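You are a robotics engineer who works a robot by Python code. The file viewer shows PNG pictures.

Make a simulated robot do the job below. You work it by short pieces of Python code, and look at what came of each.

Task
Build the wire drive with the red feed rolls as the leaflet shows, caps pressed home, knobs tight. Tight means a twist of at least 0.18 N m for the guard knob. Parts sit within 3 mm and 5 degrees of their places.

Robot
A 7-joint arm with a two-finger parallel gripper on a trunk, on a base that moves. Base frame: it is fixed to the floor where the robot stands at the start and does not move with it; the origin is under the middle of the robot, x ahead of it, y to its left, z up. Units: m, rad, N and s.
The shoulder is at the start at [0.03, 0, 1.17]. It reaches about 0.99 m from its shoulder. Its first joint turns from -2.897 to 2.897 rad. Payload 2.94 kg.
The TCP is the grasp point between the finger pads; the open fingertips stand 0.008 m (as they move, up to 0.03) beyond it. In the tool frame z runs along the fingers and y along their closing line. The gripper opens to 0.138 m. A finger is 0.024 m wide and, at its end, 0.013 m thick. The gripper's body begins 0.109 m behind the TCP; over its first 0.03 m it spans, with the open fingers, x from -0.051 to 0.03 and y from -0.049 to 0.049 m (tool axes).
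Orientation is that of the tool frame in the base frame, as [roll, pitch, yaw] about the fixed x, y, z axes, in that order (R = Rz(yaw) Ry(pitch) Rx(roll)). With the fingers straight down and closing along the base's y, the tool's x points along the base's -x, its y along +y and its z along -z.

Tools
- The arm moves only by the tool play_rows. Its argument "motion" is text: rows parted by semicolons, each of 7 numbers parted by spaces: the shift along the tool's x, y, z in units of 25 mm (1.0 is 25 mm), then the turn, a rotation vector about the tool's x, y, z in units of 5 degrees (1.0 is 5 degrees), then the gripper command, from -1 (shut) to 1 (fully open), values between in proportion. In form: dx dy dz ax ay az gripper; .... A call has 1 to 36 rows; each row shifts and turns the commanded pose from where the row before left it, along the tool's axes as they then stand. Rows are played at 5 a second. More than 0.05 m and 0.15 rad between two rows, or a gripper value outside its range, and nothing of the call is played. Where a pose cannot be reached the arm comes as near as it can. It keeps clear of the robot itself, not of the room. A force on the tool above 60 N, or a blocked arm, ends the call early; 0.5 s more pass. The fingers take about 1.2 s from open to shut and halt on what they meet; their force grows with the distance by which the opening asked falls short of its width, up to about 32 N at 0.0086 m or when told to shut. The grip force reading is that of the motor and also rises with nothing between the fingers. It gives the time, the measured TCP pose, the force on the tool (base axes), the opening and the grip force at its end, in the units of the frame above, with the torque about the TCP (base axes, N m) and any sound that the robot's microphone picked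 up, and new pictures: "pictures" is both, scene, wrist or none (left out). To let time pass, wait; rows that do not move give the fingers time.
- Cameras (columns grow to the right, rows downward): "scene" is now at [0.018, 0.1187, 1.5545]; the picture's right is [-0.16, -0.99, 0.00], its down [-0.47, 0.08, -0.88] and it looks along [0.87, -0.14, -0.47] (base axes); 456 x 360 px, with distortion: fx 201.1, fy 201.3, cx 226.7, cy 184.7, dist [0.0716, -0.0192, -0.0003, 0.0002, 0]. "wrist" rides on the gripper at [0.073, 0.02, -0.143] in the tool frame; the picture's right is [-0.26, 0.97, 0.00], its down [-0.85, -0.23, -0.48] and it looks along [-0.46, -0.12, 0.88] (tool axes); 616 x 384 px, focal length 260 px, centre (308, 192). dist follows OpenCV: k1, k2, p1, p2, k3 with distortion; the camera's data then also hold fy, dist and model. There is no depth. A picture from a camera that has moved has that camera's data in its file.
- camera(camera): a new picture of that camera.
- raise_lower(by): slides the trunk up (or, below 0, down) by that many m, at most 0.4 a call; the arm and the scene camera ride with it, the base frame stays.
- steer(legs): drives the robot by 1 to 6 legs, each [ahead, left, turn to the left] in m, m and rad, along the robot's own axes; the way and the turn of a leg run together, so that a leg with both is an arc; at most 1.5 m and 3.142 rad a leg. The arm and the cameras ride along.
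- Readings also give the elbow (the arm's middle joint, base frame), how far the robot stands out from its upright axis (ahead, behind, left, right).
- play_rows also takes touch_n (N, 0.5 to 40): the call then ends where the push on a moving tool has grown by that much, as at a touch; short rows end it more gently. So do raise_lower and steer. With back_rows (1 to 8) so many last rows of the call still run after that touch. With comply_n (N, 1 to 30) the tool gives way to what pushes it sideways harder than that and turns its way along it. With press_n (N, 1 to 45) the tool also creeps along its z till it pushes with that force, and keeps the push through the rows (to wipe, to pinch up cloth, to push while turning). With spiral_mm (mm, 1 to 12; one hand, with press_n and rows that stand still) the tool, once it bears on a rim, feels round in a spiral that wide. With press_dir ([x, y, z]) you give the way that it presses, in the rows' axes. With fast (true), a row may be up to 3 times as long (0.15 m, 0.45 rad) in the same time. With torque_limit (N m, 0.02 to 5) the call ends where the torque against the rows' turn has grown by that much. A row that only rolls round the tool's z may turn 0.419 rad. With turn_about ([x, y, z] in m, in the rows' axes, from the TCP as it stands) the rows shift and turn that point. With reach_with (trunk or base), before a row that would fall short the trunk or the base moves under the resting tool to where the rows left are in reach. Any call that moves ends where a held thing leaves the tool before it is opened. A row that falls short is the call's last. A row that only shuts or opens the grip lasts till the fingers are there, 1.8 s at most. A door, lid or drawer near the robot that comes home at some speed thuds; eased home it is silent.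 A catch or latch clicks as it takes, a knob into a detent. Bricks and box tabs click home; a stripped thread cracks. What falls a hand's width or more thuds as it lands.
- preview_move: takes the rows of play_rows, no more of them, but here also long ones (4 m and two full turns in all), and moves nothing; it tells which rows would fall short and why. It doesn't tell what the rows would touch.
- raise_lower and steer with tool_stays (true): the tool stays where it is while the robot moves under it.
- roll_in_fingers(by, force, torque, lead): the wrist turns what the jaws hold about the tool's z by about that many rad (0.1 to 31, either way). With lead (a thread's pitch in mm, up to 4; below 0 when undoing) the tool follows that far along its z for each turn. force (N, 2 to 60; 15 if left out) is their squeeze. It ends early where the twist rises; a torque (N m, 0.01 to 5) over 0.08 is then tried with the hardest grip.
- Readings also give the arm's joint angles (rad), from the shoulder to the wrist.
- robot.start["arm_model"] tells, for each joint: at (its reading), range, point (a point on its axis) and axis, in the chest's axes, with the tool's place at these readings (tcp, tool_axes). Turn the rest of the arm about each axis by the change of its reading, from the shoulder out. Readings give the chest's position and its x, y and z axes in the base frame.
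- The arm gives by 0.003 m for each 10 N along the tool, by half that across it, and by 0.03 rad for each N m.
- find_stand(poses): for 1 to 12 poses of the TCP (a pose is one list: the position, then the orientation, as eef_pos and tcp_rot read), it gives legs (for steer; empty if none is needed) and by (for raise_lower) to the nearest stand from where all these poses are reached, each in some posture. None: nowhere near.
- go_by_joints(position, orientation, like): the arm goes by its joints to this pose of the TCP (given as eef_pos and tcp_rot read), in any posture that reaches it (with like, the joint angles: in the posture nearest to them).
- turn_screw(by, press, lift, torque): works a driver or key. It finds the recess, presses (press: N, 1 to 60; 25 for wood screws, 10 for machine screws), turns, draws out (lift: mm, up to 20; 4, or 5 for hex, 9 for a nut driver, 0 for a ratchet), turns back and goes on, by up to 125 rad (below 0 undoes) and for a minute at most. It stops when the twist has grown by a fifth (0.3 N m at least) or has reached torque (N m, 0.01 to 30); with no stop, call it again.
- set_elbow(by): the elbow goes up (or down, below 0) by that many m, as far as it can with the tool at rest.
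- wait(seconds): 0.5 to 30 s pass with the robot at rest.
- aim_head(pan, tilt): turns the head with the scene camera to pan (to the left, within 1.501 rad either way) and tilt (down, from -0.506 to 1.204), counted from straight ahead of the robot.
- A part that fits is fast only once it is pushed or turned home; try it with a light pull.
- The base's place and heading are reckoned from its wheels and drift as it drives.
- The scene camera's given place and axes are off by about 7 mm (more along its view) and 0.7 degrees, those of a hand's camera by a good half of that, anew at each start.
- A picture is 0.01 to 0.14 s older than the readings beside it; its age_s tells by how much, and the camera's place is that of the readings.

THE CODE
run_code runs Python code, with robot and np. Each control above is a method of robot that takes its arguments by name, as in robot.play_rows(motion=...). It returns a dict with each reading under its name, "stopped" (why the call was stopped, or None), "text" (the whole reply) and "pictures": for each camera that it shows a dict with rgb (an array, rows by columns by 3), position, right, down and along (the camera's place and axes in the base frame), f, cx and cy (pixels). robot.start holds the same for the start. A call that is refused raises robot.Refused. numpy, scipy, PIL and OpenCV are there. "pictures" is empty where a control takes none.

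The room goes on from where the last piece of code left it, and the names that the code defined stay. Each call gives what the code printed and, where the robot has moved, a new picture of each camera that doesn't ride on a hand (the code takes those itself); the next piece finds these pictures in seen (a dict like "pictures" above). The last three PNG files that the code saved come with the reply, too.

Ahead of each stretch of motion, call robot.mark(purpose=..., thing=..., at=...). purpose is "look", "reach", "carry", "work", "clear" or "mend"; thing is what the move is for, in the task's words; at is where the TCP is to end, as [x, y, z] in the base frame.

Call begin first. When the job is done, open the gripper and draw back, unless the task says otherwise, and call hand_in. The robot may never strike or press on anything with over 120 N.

Request:
begin()

```text
The code runs in /workdir/runs/start0.
time: 0.0
eef_pos: [0.1803, -0.2881, 1.151]
tcp_rot: [3.141, 0.001, 3.142]
force: [-1.0, -0.2, 0.2]
wrist_torque: [-0.03, 0.01, 0.0]
finger_gap: 0.1381
grasp_force: 0.1
joint angles: [0.246, -0.178, -0.754, 2.101, -0.131, 1.175, -0.941]
elbow: [-0.0127, -0.0129, 1.5281]
trunk travel left (down, up): [-0.39, 0.064]
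robot x, y, heading: [0.0014, 0.0022, 0.002]
stands out: [0.283, 0.283, 0.283, 0.38]
chest position: [-0.0008, -0.0001, 1.1696]
chest axes: [[1.0, 0.0, 0.0], [0.0, 1.0, 0.0], [0.0, 0.0, 1.0]]
head pan, tilt: [-0.166, 0.494]
at 0 s; pictures: scene
```

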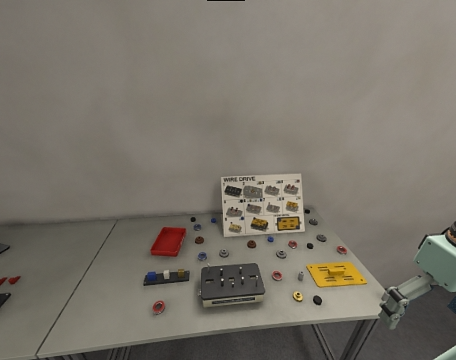

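```python
from PIL import Image
import cv2, os
print(robot.start.keys())
print(robot.start['text'])
print(robot.start['arm_model'])
p=robot.start['pictures']
print(p.keys())
for k,v in p.items():
    print(k,{a:(b if a!='rgb' else b.shape) for a,b in v.items()})
def save(img,name,box=None,s=1):
    im=Image.fromarray(img)
    if box: im=im.crop(box)
    im=im.resize((int(im.width*s),int(im.height*s)),Image.LANCZOS)
    im.save(name)
save(p['scene']['rgb'],'a.png',(130,160,400,340),5)
w=robot.camera(camera='wrist')
print(w.keys()); print(w['text'])
save(w['pictures']['wrist']['rgb'],'w.png',None,2)
```

```text
dict_keys(['stopped', 'text', 'time', 'eef_pos', 'tcp_rot', 'force', 'wrist_torque', 'finger_gap', 'grasp_force', 'joint angles', 'elbow', 'trunk travel left (down, up)', 'robot x, y, heading', 'stands out', 'chest position', 'chest axes', 'head pan, tilt', 'pictures', 'arm_model'])
time: 0.0
eef_pos: [0.1803, -0.2881, 1.151]
tcp_rot: [3.141, 0.001, 3.142]
force: [-1.0, -0.2, 0.2]
wrist_torque: [-0.03, 0.01, 0.0]
finger_gap: 0.1381
grasp_force: 0.1
joint angles: [0.246, -0.178, -0.754, 2.101, -0.131, 1.175, -0.941]
elbow: [-0.0127, -0.0129, 1.5281]
trunk travel left (down, up): [-0.39, 0.064]
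robot x, y, heading: [0.0014, 0.0022, 0.002]
stands out: [0.283, 0.283, 0.283, 0.38]
chest position: [-0.0008, -0.0001, 1.1696]
chest axes: [[1.0, 0.0, 0.0], [0.0, 1.0, 0.0], [0.0, 0.0, 1.0]]
head pan, tilt: [-0.166, 0.494]
{'at': [0.24557, -0.17802, -0.75398, 2.10068, -0.1316, 1.17426, -0.94038], 'range': [[-2.86234, 2.86234], [-1.46608, 2.05949], [-2.56563, 2.56563], [0.03491, 2.56563], [-2.86234, 2.86234], [-2.00713, 2.00713], [-3.00197, 3.00197]], 'point': [[0.03, 0.0, -0.14], [0.03, 0.0, 0.0], [0.0114, 0.0046, 0.1063], [-0.0137, -0.0132, 0.3587], [0.0512, -0.1099, 0.3468], [0.1807, -0.2872, 0.2549], [0.1807, -0.2872, 0.1849]], 'axis': [[0.0, 0.0, -1.0], [0.243, 0.97, 0.0], [-0.1718, 0.0431, 0.9842], [0.8307, 0.5434, 0.1213], [0.5438, -0.7451, -0.3861], [0.8078, 0.5895, 0.0002], [0.0003, -0.0001, -1.0]], 'slides': [False, False, False, False, False, False, False], 'tcp': [0.1808, -0.2872, -0.0171], 'tool_axes': [[-1.0, 0.0, -0.0003], [0.0, 1.0, -0.0001], [0.0003, -0.0001, -1.0]]}
dict_keys(['scene', 'wrist'])
scene {'position': array([0.018 , 0.1187, 1.5545]), 'right': array([-0.1643, -0.9864,  0.    ]), 'down': array([-0.4676,  0.0779, -0.8805]), 'along': array([ 0.8685, -0.1447, -0.4741]), 'f': 201.1, 'cx': 226.7, 'cy': 184.7, 'fy': 201.3, 'dist': array([ 0.0716, -0.0192, -0.0003,  0.0002,  0.    ]), 'model': 'radial', 'age_s': 0.039, 'rgb': (360, 456, 3)}
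wrist {'position': array([ 0.1062, -0.2677,  1.2943]), 'right': array([ 0.2619,  0.9651, -0.    ]), 'down': array([ 0.8486, -0.2303,  0.4763]), 'along': array([ 0.4597, -0.1248, -0.8793]), 'f': 260.0, 'cx': 308.0, 'cy': 192.0, 'age_s': 0.027, 'rgb': (384, 616, 3)}
dict_keys(['stopped', 'text', 'taken', 'pictures'])
taken
at 0 s; pictures: a.png, w.png
```

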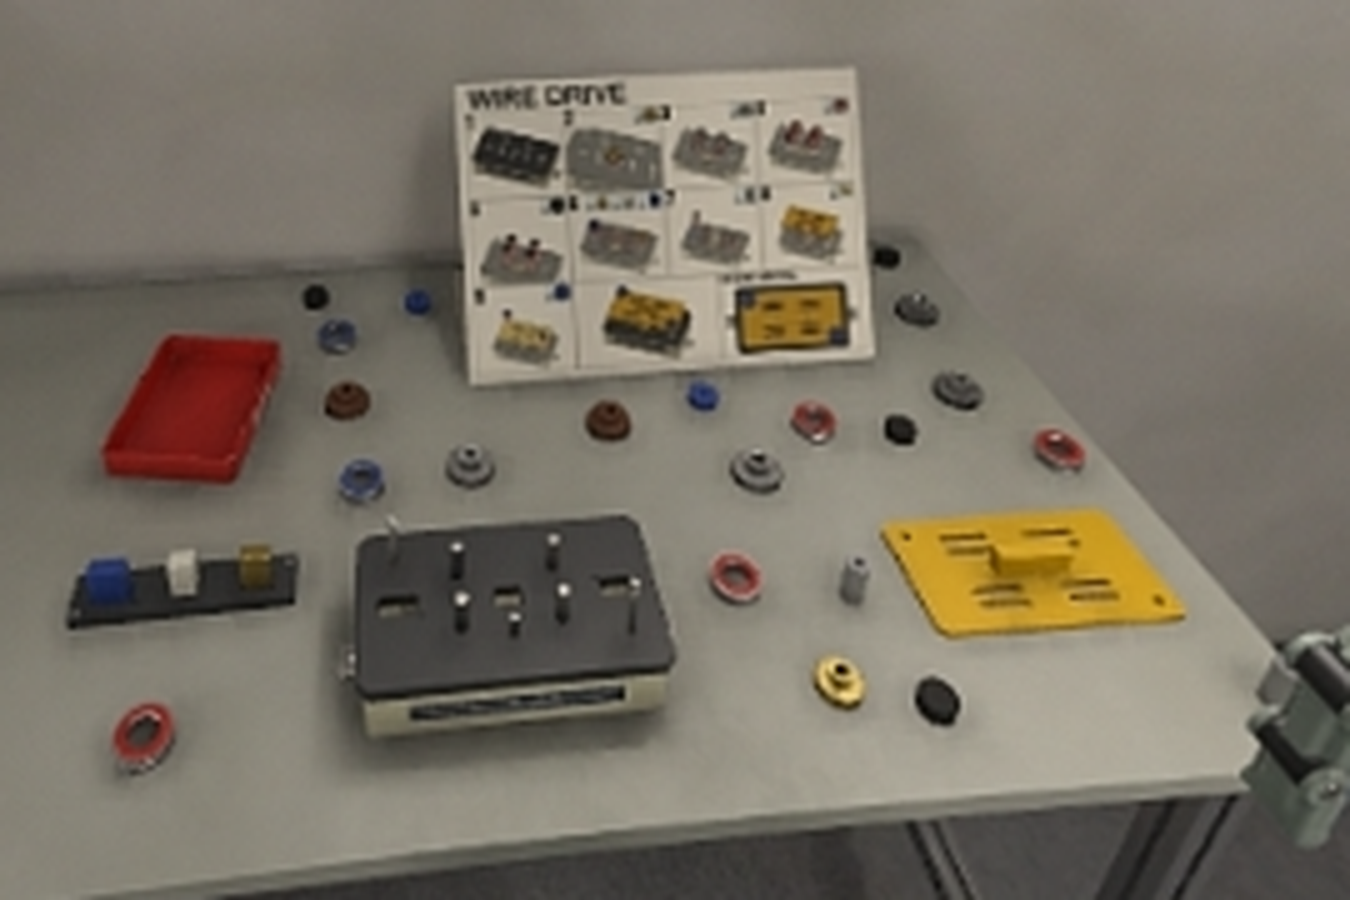

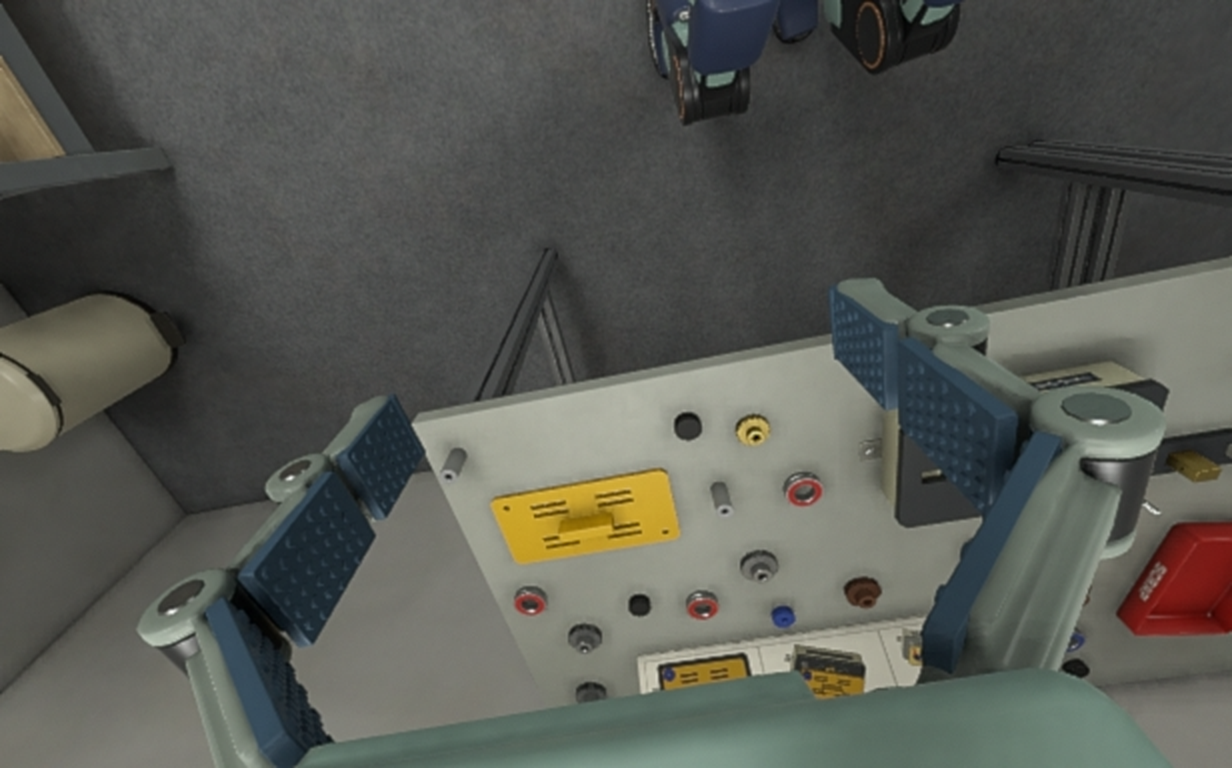

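```python
from scipy.spatial.transform import Rotation as Rot
np.set_printoptions(precision=4,suppress=True,linewidth=160)
def ray(c,u,v):
    if 'dist' in c and c['dist'] is not None:
        K=np.array([[c['f'],0,c['cx']],[0,c.get('fy',c['f']),c['cy']],[0,0,1]])
        x,y=cv2.undistortPoints(np.array([[[u,v]]],float),K,np.array(c['dist'],float))[0,0]
    else:
        x,y=(u-c['cx'])/c['f'],(v-c['cy'])/c['f']
    d=np.array(c['along'])+x*np.array(c['right'])+y*np.array(c['down'])
    return np.array(c['position']),d/np.linalg.norm(d)
def onz(c,u,v,z):
    o,d=ray(c,u,v); return o+d*(z-o[2])/d[2]
def proj(c,P):
    P=np.atleast_2d(P)-np.array(c['position'])
    X=np.stack([P@c['right'],P@c['down'],P@c['along']],1)
    x,y=X[:,0]/X[:,2],X[:,1]/X[:,2]
    if 'dist' in c and c['dist'] is not None:
        k1,k2,p1,p2,k3=c['dist']; r2=x*x+y*y; g=1+k1*r2+k2*r2**2+k3*r2**3
        x,y=x*g+2*p1*x*y+p2*(r2+2*x*x),y*g+p1*(r2+2*y*y)+2*p2*x*y
    return np.stack([c['cx']+c['f']*x,c['cy']+c.get('fy',c['f'])*y],1)
def tri(obs):
    A=np.zeros((3,3));b=np.zeros(3)
    R=[ray(*o) for o in obs]
    for o,d in R:
        M=np.eye(3)-np.outer(d,d);A+=M;b+=M@o
    P=np.linalg.solve(A,b)
    return P,[float(np.linalg.norm(np.cross(P-o,d))) for o,d in R]
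S0=p['scene'];W0=w['pictures']['wrist']
def sc(u,v): return (130+u/5-0.5,160+v/5-0.5)
pairs={'brass':((839,682),(753,430)),'cap':((938,700),(688,426)),'red1':((736,577),(804,489)),'red2':((1060,450),(530,600)),'red3':((814,422),(703,605)),'cap2':((900,430),(639,605)),'blue':((703,395),(783,616)),'brown':((608,420),(863,592)),'gh1':((906,537),(665,532)),'gh2':((1159,601),(507,508)),'leafBR':((875,357),(638,656))}
for k,(a,b) in pairs.items():
    print(k,tri([(S0,*sc(*a)),(W0,b[0]/2-.5,b[1]/2-.5)]))
```

```text
brass (array([ 0.4344, -0.2101,  0.843 ]), [0.00351198478989149, 0.003511984789891542])
cap (array([ 0.4134, -0.2743,  0.8408]), [0.003557876174615417, 0.0035578761746151645])
red1 (array([ 0.5236, -0.1676,  0.8475]), [0.003843835620691644, 0.00384383562069156])
red2 (array([ 0.6255, -0.526 ,  0.8317]), [0.0003567288964180417, 0.0003567288964178279])
red3 (array([ 0.6798, -0.3095,  0.8436]), [0.0002574143604601385, 0.00025741436046041735])
cap2 (array([ 0.6652, -0.3898,  0.8371]), [0.0005264856571182573, 0.0005264856571179888])
blue (array([ 0.7228, -0.2142,  0.8491]), [0.0018332030563726401, 0.0018332030563725037])
brown (array([ 0.7043, -0.113 ,  0.8493]), [0.002235648727763777, 0.0022356487277637722])
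gh1 (array([ 0.5508, -0.3297,  0.8374]), [0.00034823300792438824, 0.0003482330079246686])
gh2 (array([ 0.4752, -0.5015,  0.8268]), [3.864485933815209e-06, 3.864485933662977e-06])
leafBR (array([ 0.7593, -0.4148,  0.8419]), [0.0006926170023981565, 0.0006926170023981542])
at 0 s; pictures: none, as the robot has not moved
```

```python
pts={'leafBL':(470,385),'leafBR':(875,357),'tabFL':(0,897),'tabFR':(1250,780),'tabBR':(905,240),'red4':(143,735),'blueg':(108,585),'whiteg':(182,575),'brassg':(256,570),'tray':(195,410),'cap3':(316,297),'blue2':(417,302),'bluroll':(337,337),'brown2':(347,400),'bluroll2':(361,481),'gear1':(470,467),'gear2':(757,470),'gear3':(958,390),'gear4':(917,309),'cap4':(886,257),'spacer':(854,595)}
for k,a in pts.items(): print(k,onz(S0,*sc(*a),0.835))
for k,a in {'pFL':(360,697),'pFR':(677,665),'pBR':(636,516),'pBL':(357,540)}.items(): print(k,onz(S0,*sc(*a),0.885))
for k,a in {'lTL':(455,85),'lTR':(855,68)}.items():
    for z in (1.0,1.05,1.1): print(k,onz(S0,*sc(*a),z))
print(robot.preview_move.__doc__)
```

```text
leafBL [0.7906 0.0065 0.835 ]
leafBR [ 0.7656 -0.4192  0.835 ]
tabFL [0.4037 0.3561 0.835 ]
tabFR [ 0.3424 -0.4533  0.835 ]
tabBR [ 0.9585 -0.5622  0.835 ]
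red4 [0.4877 0.2844 0.835 ]
blueg [0.6154 0.3287 0.835 ]
whiteg [0.614  0.2713 0.835 ]
brassg [0.608  0.2122 0.835 ]
tray [0.8025 0.2781 0.835 ]
cap3 [0.9614 0.1587 0.835 ]
blue2 [0.9329 0.0458 0.835 ]
bluroll [0.8876 0.1374 0.835 ]
brown2 [0.7902 0.1307 0.835 ]
bluroll2 [0.6855 0.1224 0.835 ]
gear1 [0.6849 0.0226 0.835 ]
gear2 [ 0.6401 -0.2366  0.835 ]
gear3 [ 0.7081 -0.4758  0.835 ]
gear4 [ 0.8323 -0.5047  0.835 ]
cap4 [ 0.929  -0.5213  0.835 ]
spacer [ 0.508  -0.2612  0.835 ]
pFL [0.4549 0.1324 0.885 ]
pFR [ 0.4416 -0.0868  0.885 ]
pBR [ 0.5667 -0.0961  0.885 ]
pBL [0.5807 0.1284 0.885 ]
lTL [ 1.1474 -0.0299  1.    ]
lTL [ 1.0456 -0.0165  1.05  ]
lTL [ 0.9437 -0.0031  1.1   ]
lTR [ 1.1109 -0.5454  1.    ]
lTR [ 1.0124 -0.4856  1.05  ]
lTR [ 0.9138 -0.4257  1.1   ]
None
at 0 s; pictures: none, as the robot has not moved
```

```python
import pickle
def R_of(rpy): return Rot.from_euler('xyz',rpy).as_matrix()
def rpy_of(R): return Rot.from_matrix(R).as_euler('xyz')
def Rz(a): return Rot.from_euler('z',a,degrees=True).as_matrix()
def Ry(a): return Rot.from_euler('y',a,degrees=True).as_matrix()
def Rx(a): return Rot.from_euler('x',a,degrees=True).as_matrix()
RD=np.diag([-1.,1,-1])
class St: pass
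st=St(); st.r=robot.start; st.p=np.array(st.r['eef_pos']); st.R=R_of(st.r['tcp_rot']); st.g=1.0
LOG=[]
def G(w): return float(np.clip(2*w/0.138-1,-1,1))
def dense(way,p0=None,R0=None,g0=None,v=0.04,w=0.13,blend=0.03,ease=True):
    # way: list of (p,R,g); returns list of poses, one per row
    p0=st.p if p0 is None else p0; R0=st.R if R0 is None else R0; g0=st.g if g0 is None else g0
    P=[np.array(p0,float)];Rs=[R0];Gs=[g0]
    for q in way:
        P.append(np.array(q[0],float) if q[0] is not None else P[-1]);Rs.append(q[1] if q[1] is not None else Rs[-1]);Gs.append(q[2] if len(q)>2 and q[2] is not None else Gs[-1])
    L=[max(np.linalg.norm(P[i+1]-P[i])/v,np.linalg.norm(Rot.from_matrix(Rs[i].T@Rs[i+1]).as_rotvec())/w,1e-6) for i in range(len(P)-1)]
    T=np.concatenate([[0],np.cumsum(L)])
    def at(t):
        t=min(max(t,0),T[-1]); i=min(np.searchsorted(T,t,side='right')-1,len(L)-1); f=(t-T[i])/L[i]
        rv=Rot.from_matrix(Rs[i].T@Rs[i+1]).as_rotvec()
        return P[i]+f*(P[i+1]-P[i]),Rs[i]@Rot.from_rotvec(rv*f).as_matrix(),Gs[i]+f*(Gs[i+1]-Gs[i])
    if ease:
        n=max(int(np.ceil(T[-1]+1.0)),2)
        sp=np.ones(n); sp[0]=sp[-1]=0.5
    else:
        n=max(int(np.ceil(T[-1]-1e-6)),1); sp=np.ones(n)
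    ts=np.cumsum(sp)/sp.sum()*T[-1]
    out=[]
    for t in ts:
        p,R,g=at(t)
        b=min(blend/v,t,T[-1]-t)
        if b>1e-6 and len(L)>1:
            p=np.mean([at(t+s*b)[0] for s in np.linspace(-1,1,9)],0)
        out.append((p,R,g))
    return out
def rows_of(poses,p0=None,R0=None):
    p=st.p if p0 is None else p0; R=st.R if R0 is None else R0
    rows=[]
    for q,Q,g in poses:
        d=R.T@(q-p)/0.025; a=np.degrees(Rot.from_matrix(R.T@Q).as_rotvec())/5
        rows.append(' '.join('%.5f'%x for x in [*d,*a,np.clip(g,-1,1)])); p,R=q,Q
    return rows
def brief(r):
    print('t=%.1f pos'%r['time'],np.array(r['eef_pos']),'rpy',np.round(np.degrees(r['tcp_rot']),1),'F',r['force'],'T',r['wrist_torque'],'gap',r['finger_gap'],'gf',r['grasp_force'],'| stop:',r['stopped'])
    known=('time','eef_pos','tcp_rot','force:','wrist_torque','finger_gap','grasp_force','joint angles','elbow','trunk travel','robot x','stands out','chest','head pan')
    for l in r['text'].split('\n'):
        if l.strip() and not l.startswith(known): print('   >>',l)
def sync(r):
    st.r=r; st.p=np.array(r['eef_pos']); st.R=R_of(r['tcp_rot'])
def play(poses,quiet=False,**kw):
    rows=rows_of(poses)
    for i in range(0,len(rows),36):
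        r=robot.play_rows(motion='; '.join(rows[i:i+36]),**kw); st.r=r; LOG.append({k:v for k,v in r.items() if k!='pictures'})
        if r['stopped']: break
    st.g=poses[-1][2]
    if r['stopped'] or any(k in kw for k in('press_n','comply_n')): sync(r)
    else: st.p,st.R=poses[-1][0].copy(),poses[-1][1].copy()
    if not quiet: brief(r)
    return r
def go(way,v=0.04,w=0.13,blend=0.03,ease=True,hold=0,**kw):
    ps=dense(way,v=v,w=w,blend=blend,ease=ease); ps+= [ps[-1]]*hold
    return play(ps,**kw)
def prev(way,**kw):
    rows=rows_of(dense(way,**kw))
    if len(rows)>36: rows=rows_of(dense(way,v=0.1,w=0.3))
    print(robot.preview_move(motion='; '.join(rows))['text'])
PICS={}
def snap(name,cam='wrist',n=1,s=2,box=None,flip=False):
    cs=[robot.camera(camera=cam)['pictures'][cam] for i in range(n)]
    c=dict(cs[-1]); c['rgb']=np.clip(np.mean([x['rgb'].astype(float) for x in cs],0)+.5,0,255).astype(np.uint8)
    c['tcp']=np.array(st.r['eef_pos']); c['R']=R_of(st.r['tcp_rot'])
    PICS[name]=c
    if s: save(c['rgb'][::-1,::-1] if flip else c['rgb'],name+'.png',box,s)
    return c
R0=R_of(robot.start['tcp_rot'])
CAMR=R0.T@np.stack([W0['right'],W0['down'],W0['along']],1); CAMP=R0.T@(W0['position']-np.array(robot.start['eef_pos']))
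print(CAMR,CAMP)
def campose(cp,along,right):
    a=np.array(along,float);a/=np.linalg.norm(a);r=np.array(right,float);r-=a*(r@a);r/=np.linalg.norm(r)
    R=np.stack([r,np.cross(a,r),a],1)@CAMR.T
    U,_,V=np.linalg.svd(R);R=U@V
    return np.array(cp)-R@CAMP,R
pL,RL=campose([0.60,-0.19,1.14],[0.80,-0.05,-0.6],[0.06,1,0])
print(pL,np.degrees(rpy_of(RL)),RL)
prev([(pL,RL,1)])
```

```text
[[-0.2623 -0.849  -0.4588]
 [ 0.965  -0.2304 -0.1255]
 [ 0.0008 -0.4756  0.8797]] [ 0.0739  0.0205 -0.1434]
[ 0.7295 -0.1984  1.042 ] [-173.0685   23.8555 -166.8263] [[-0.8905 -0.1787  0.4184]
 [-0.2084  0.9777 -0.026 ]
 [-0.4044 -0.1104 -0.9079]]
every row is in reach
at 0 s; pictures: scene
```

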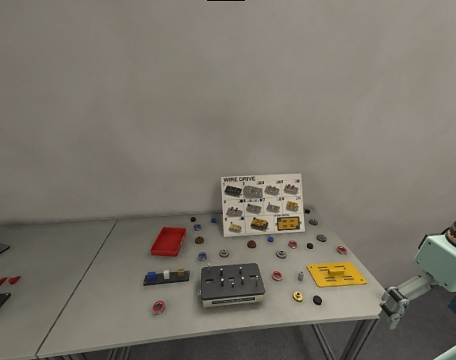

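```python
pL,RL=campose([0.60,-0.19,1.11],[0.93,-0.05,-0.37],[0.06,1,0])
print(pL,np.degrees(rpy_of(RL)))
prev([(pL,RL,1)])
robot.mark(purpose='look',thing='leaflet',at=[float(x) for x in pL])
r=go([(pL,RL,1)])
c=snap('L1',n=4,s=2.5,flip=True)
```

```text
[ 0.7506 -0.1984  1.0493] [-167.8064   38.3286 -163.6937]
every row is in reach
t=3.7 pos [ 0.7509 -0.1965  1.0506] rpy [-167.6   38.  -163.5] F [-0.6, 0.4, -0.3] T [-0.03, -0.01, 0.02] gap 0.1381 gf 0.0 | stop: None
   >> joints allow a turn about the tool's z of: [4.363, -3.142]
at 4 s; pictures: scene, L1.png
```

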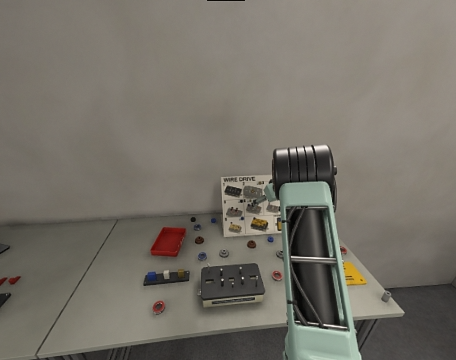

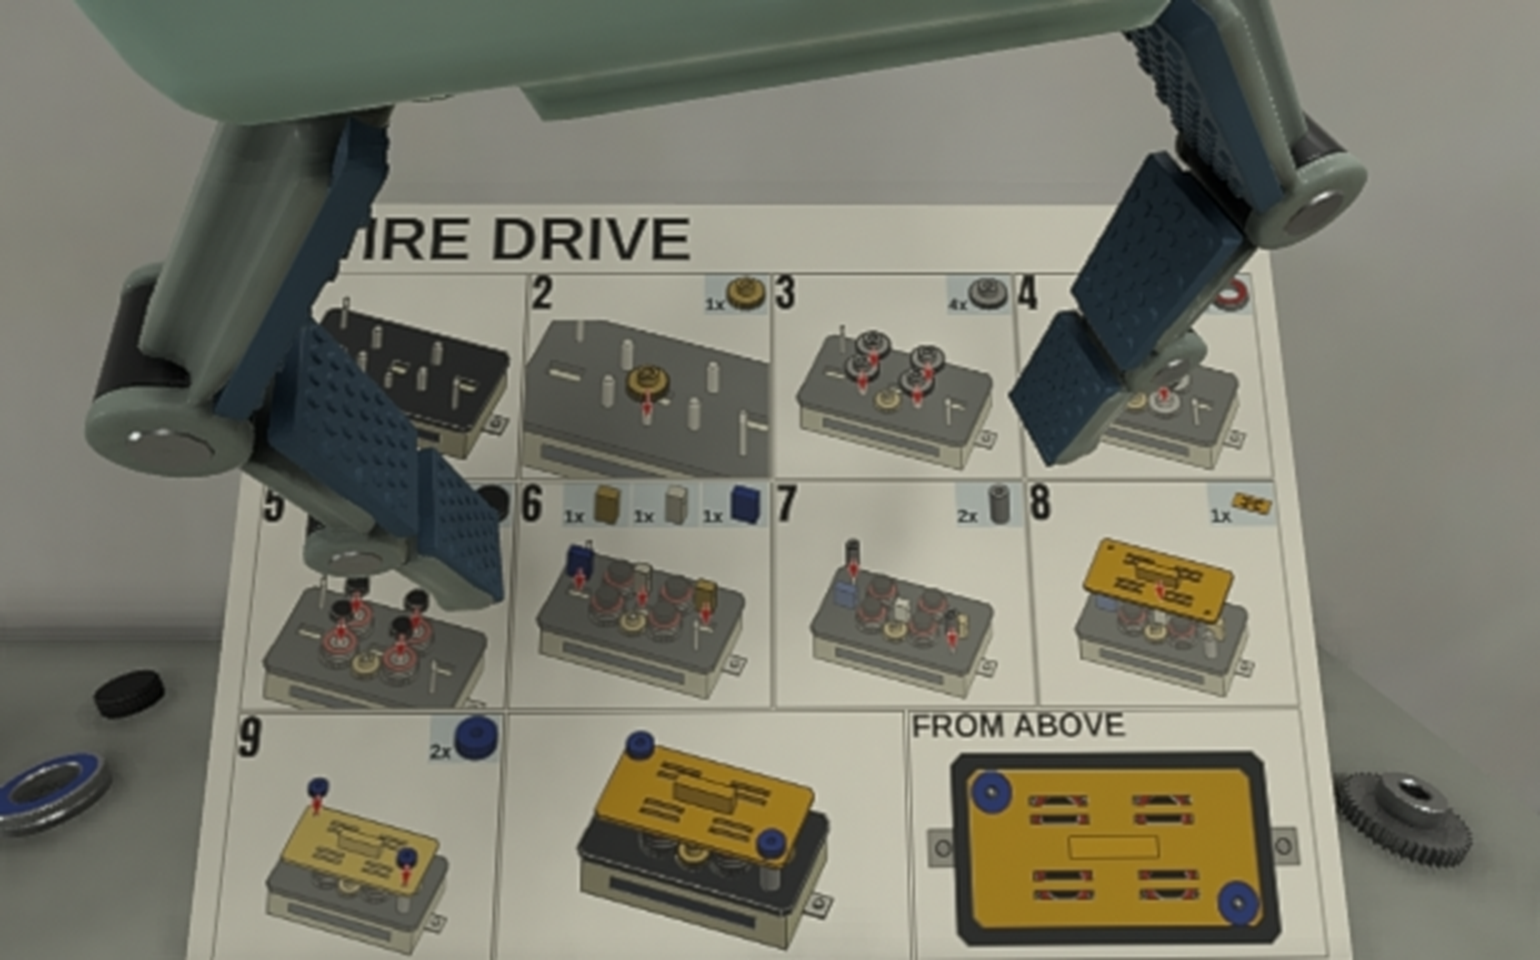

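```python
c=snap('L1',n=12,s=0)
im=c['rgb'][::-1,::-1]
save(im,'a.png',(200,105,420,195),7)
save(im,'b.png',(200,188,420,290),7)
save(im,'c.png',(90,185,310,385),6)
```

```text
at 4 s; pictures: a.png, b.png, c.png
```

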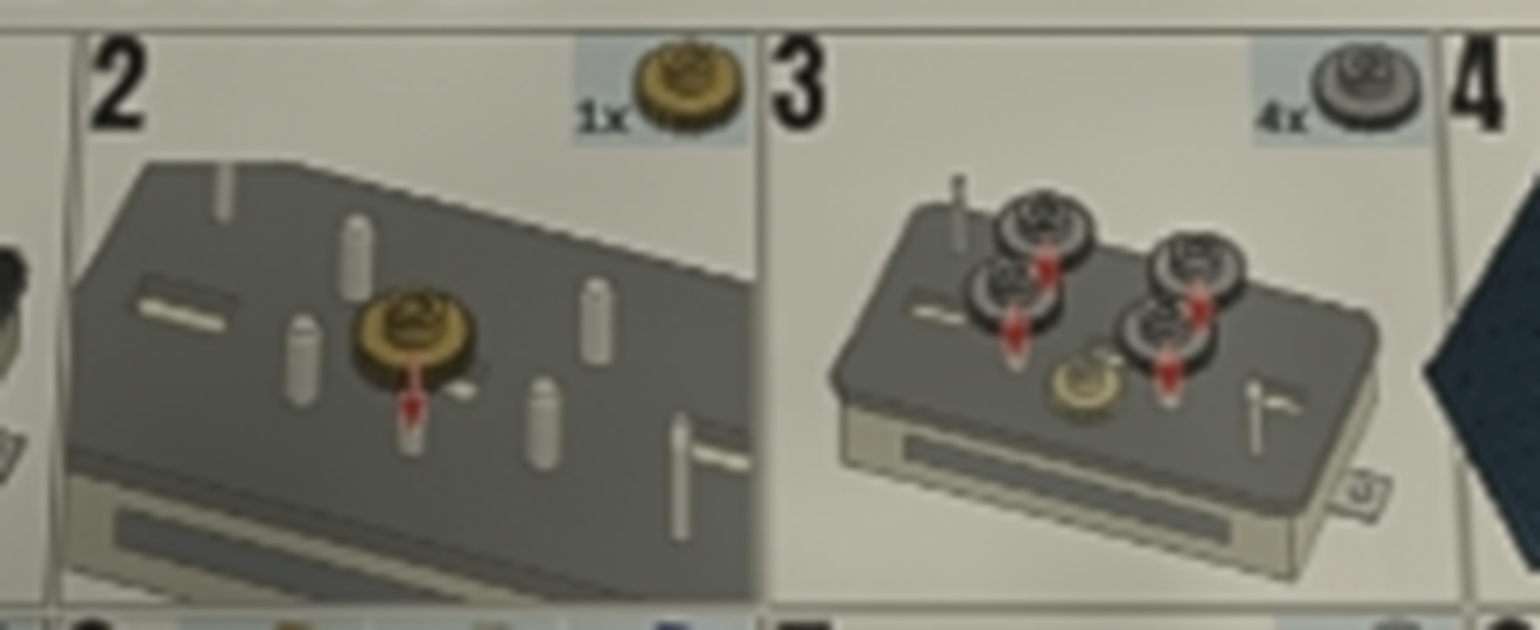

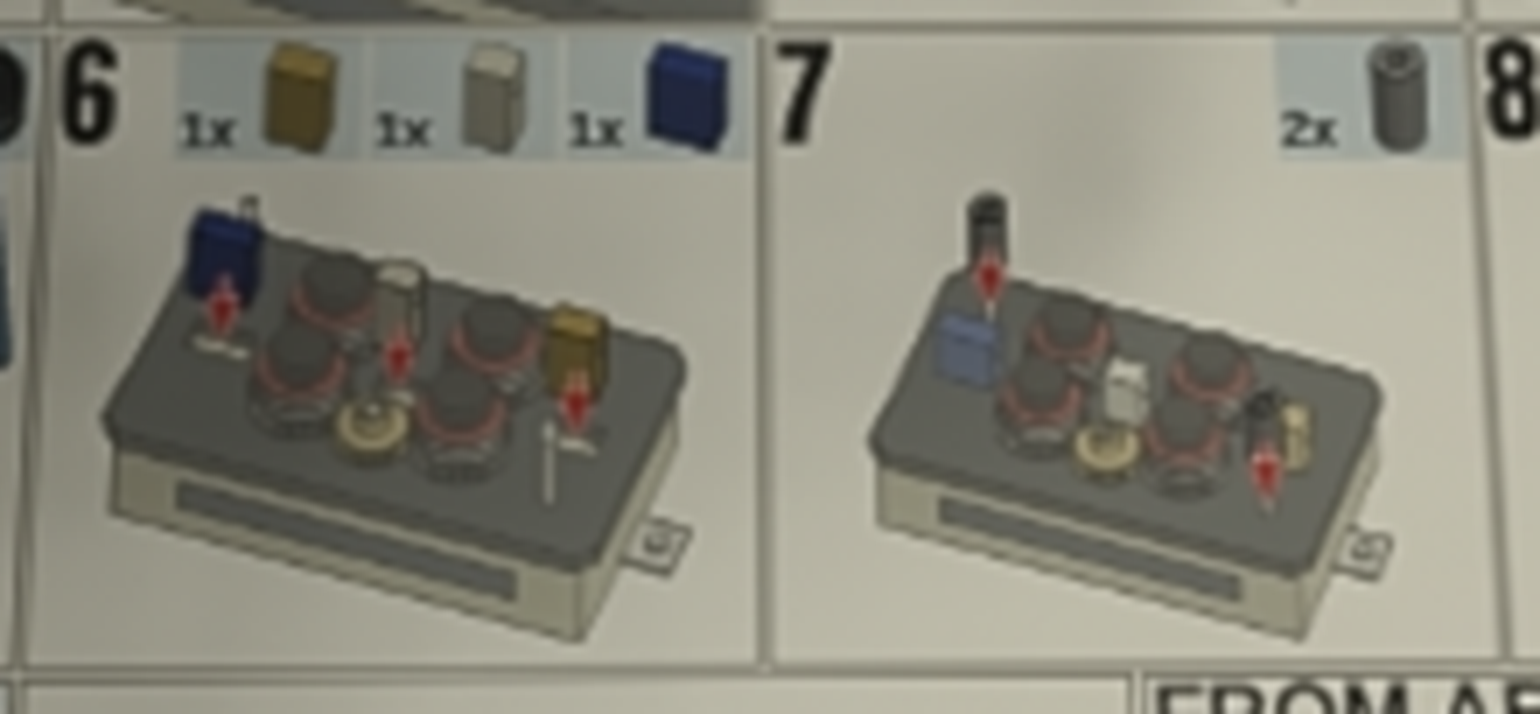

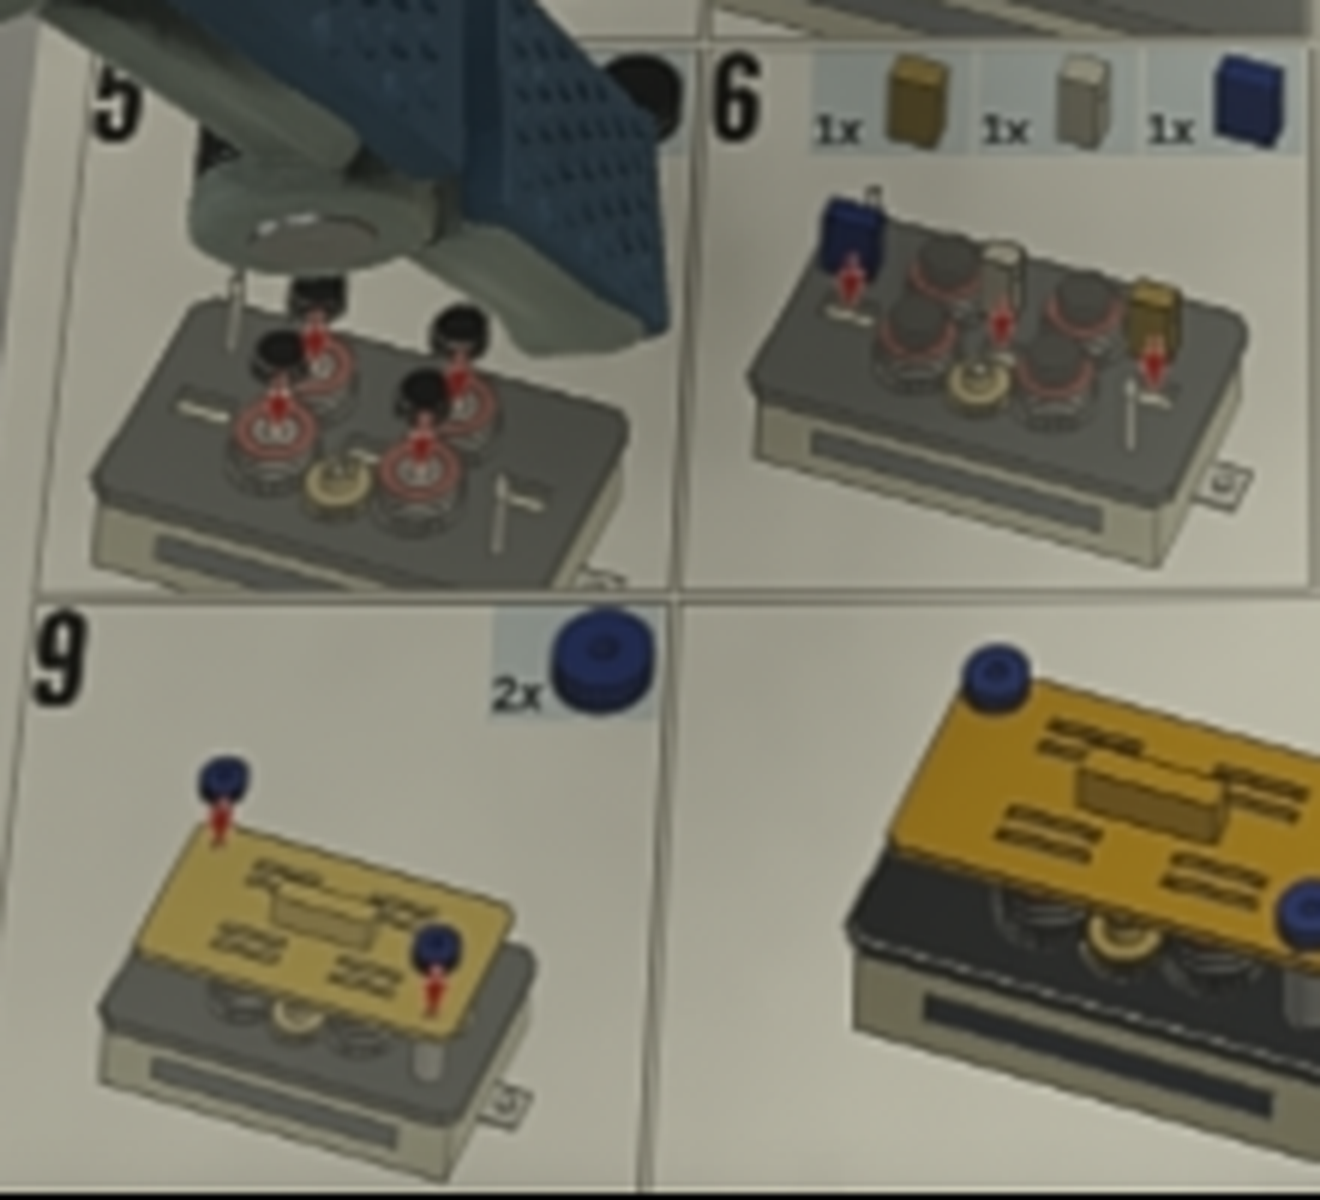

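```python
print(onz(W0,355,58,0.0),onz(W0,440,35,0.0),onz(W0,355,10,0.2))
print(onz(W0,275,125,0.0),onz(W0,500,78,0.0),onz(W0,615,90,0.0))
robot.mark(purpose='reach',thing='brass pinion',at=[0.434,-0.21,0.87])
r=go([([0.54,-0.11,1.03],RD,1)])
c=snap('A1',n=6,s=2.5,flip=True)
print(r['text'])
```

```text
[ 0.1864 -0.074   0.    ] [0.1952 0.2916 0.    ] [ 0.0277 -0.0774  0.2   ]
[ 0.3746 -0.5105  0.    ] [0.4405 0.5517 0.    ] [0.6355 1.0739 0.    ]
t=5.5 pos [ 0.5392 -0.108   1.0293] rpy [ 180.     0.4 -179.7] F [-0.4, -0.1, -0.9] T [-0.05, 0.04, 0.0] gap 0.1381 gf 0.0 | stop: None
   >> joints allow a turn about the tool's z of: [4.014, -3.491]
time: 5.5
eef_pos: [0.5392, -0.108, 1.0293]
tcp_rot: [3.141, 0.007, -3.137]
force: [-0.4, -0.1, -0.9]
wrist_torque: [-0.05, 0.04, 0.0]
finger_gap: 0.1381
grasp_force: 0.0
joint angles: [-0.262, 0.607, -0.66, 1.628, 0.417, 1.045, -0.525]
elbow: [0.256, 0.0388, 1.4505]
joints allow a turn about the tool's z of: [4.014, -3.491]
trunk travel left (down, up): [-0.39, 0.064]
robot x, y, heading: [0.0014, 0.0022, 0.002]
stands out: [0.591, 0.283, 0.283, 0.283]
chest position: [-0.0009, 0.0, 1.1695]
chest axes: [[1.0, 0.0, 0.0001], [0.0, 1.0, -0.0001], [-0.0001, 0.0001, 1.0]]
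head pan, tilt: [-0.166, 0.494]
at 6 s; pictures: scene, A1.png
```

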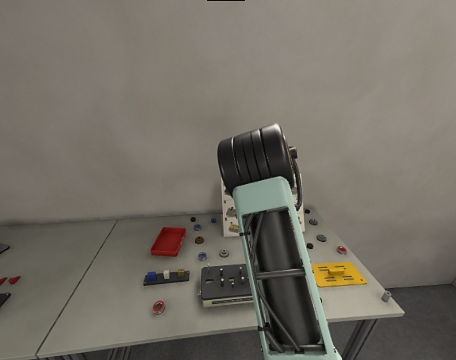

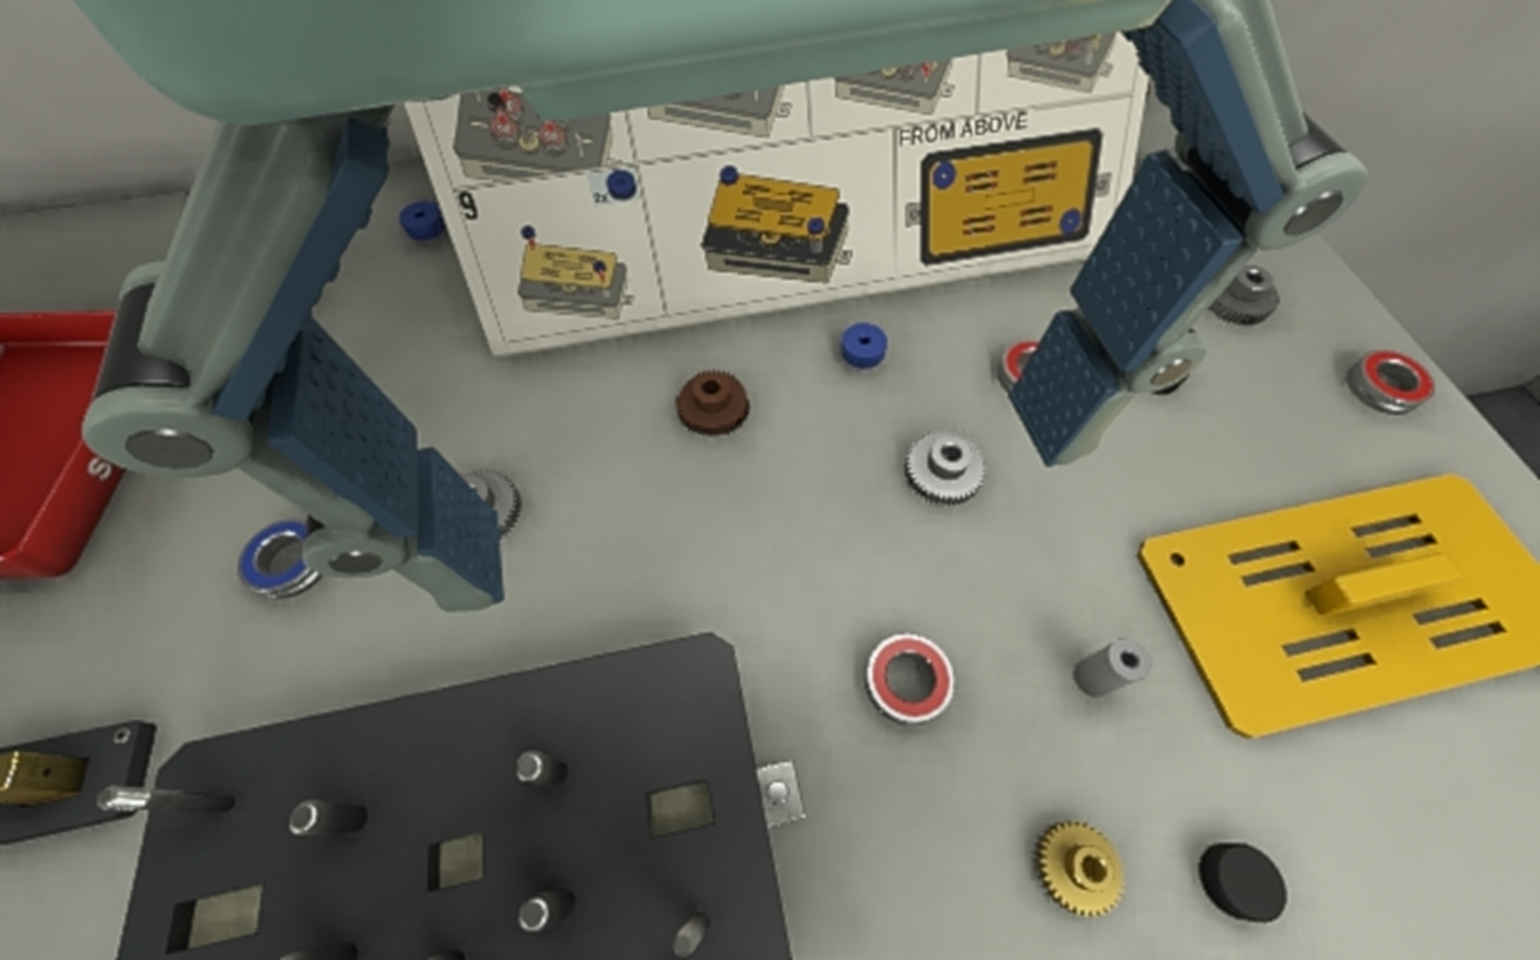

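```python
def fl(u,v,s=2.5,box=(0,0)):  # pixel in flipped, scaled picture -> raw pixel
    return 615-((u+.5)/s-.5+box[0]),383-((v+.5)/s-.5+box[1])
A1=PICS['A1']
print(tri([(A1,*fl(1092,868)),(W0,758/2-.5,437/2-.5)]))
print(tri([(A1,*fl(1177,559)),(W0,665/2-.5,532/2-.5)]))
print(onz(A1,*fl(1092,868),0.85))
RY=Rz(-3.5)@RD
robot.mark(purpose='reach',thing='brass pinion',at=[0.434,-0.21,0.87])
r=go([([0.437,-0.205,0.94],RY,G(0.045))])
c=snap('A2',n=6,s=2.5,flip=True)
```

```text
(array([ 0.4214, -0.2107,  0.8698]), [0.0014015342253998282, 0.001401534225399692])
(array([ 0.5328, -0.3274,  0.8559]), [0.0004238368199439498, 0.00042383681994400226])
[ 0.4191 -0.2199  0.85  ]
t=7.2 pos [ 0.4364 -0.2057  0.9405] rpy [180.   -0.1 176.7] F [0.1, 0.4, 0.5] T [0.01, 0.01, 0.0] gap 0.0449 gf 0.0 | stop: None
   >> joints allow a turn about the tool's z of: [4.363, -3.491]
at 7 s; pictures: scene, A2.png
```

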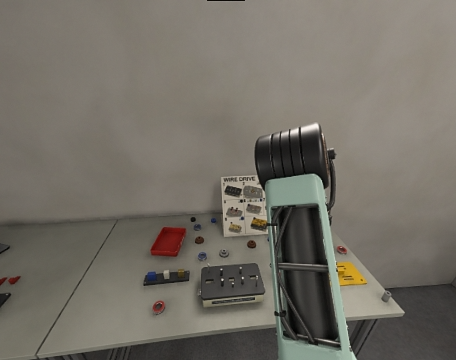

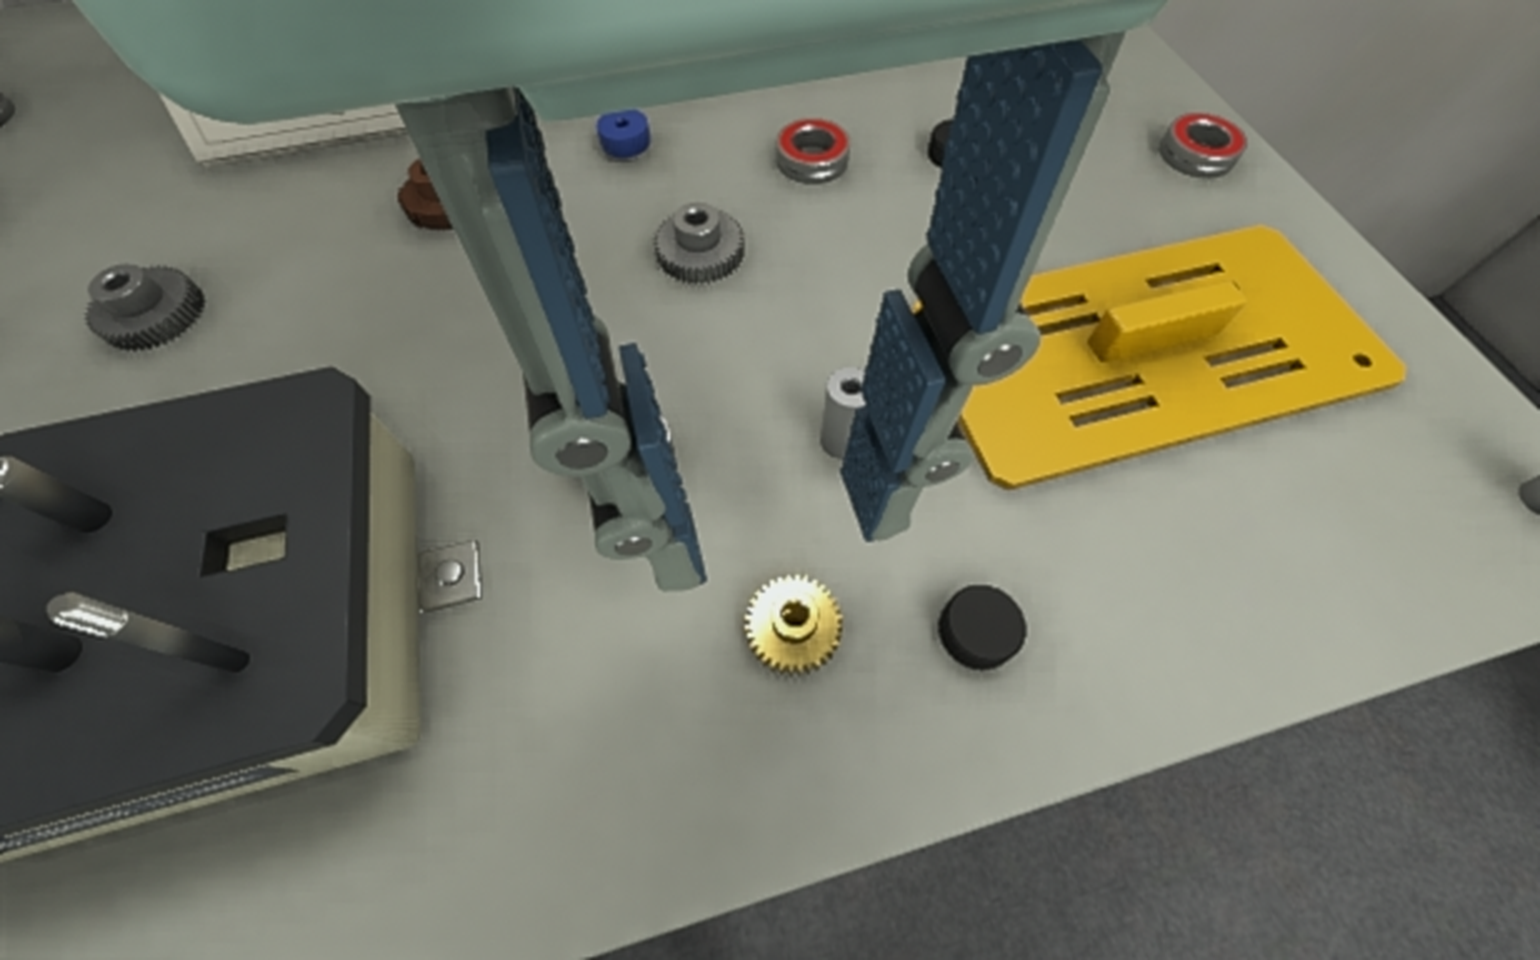

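```python
from PIL import ImageDraw
def zoom(c,name,box,s=8,marks=None,grid=10,gamma=1.0):
    # box in flipped picture pixel coords (u'=615-u, v'=383-v)
    if isinstance(c,str): c=PICS[c]
    a=c['rgb'][::-1,::-1]
    if gamma!=1: a=(255*(a/255.)**gamma).astype(np.uint8)
    im=Image.fromarray(a).crop(box); im=im.resize((im.width*s,im.height*s),Image.BICUBIC)
    d=ImageDraw.Draw(im)
    if grid:
        for u in range((box[0]//grid+1)*grid,box[2],grid):
            x=(u-box[0]+.5)*s; d.line([x,0,x,8],fill=(255,255,0)); d.text((x+2,8),str(u),fill=(255,255,0))
        for v in range((box[1]//grid+1)*grid,box[3],grid):
            y=(v-box[1]+.5)*s; d.line([0,y,8,y],fill=(255,255,0)); d.text((10,y-5),str(v),fill=(255,255,0))
    if marks is not None:
        for m in marks:
            m=np.atleast_2d(m); q=[((615-u-box[0]+.5)*s,(383-v-box[1]+.5)*s) for u,v in m]
            if len(q)==1:
                x,y=q[0]; d.line([x-5,y,x+5,y],fill=(0,255,0)); d.line([x,y-5,x,y+5],fill=(0,255,0))
            else: d.line(q,fill=(0,255,0))
    if name: im.save(name)
    return im
def zp(x,y,box,s): return 615-(x/s-.5+box[0]),383-(y/s-.5+box[1])
zoom('A2','a.png',(230,150,420,280),8)
zoom('A1','b.png',(150,160,240,255),10)
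zoom('A1','c.png',(380,110,470,200),10)
```

```text
at 7 s; pictures: a.png, b.png, c.png
```

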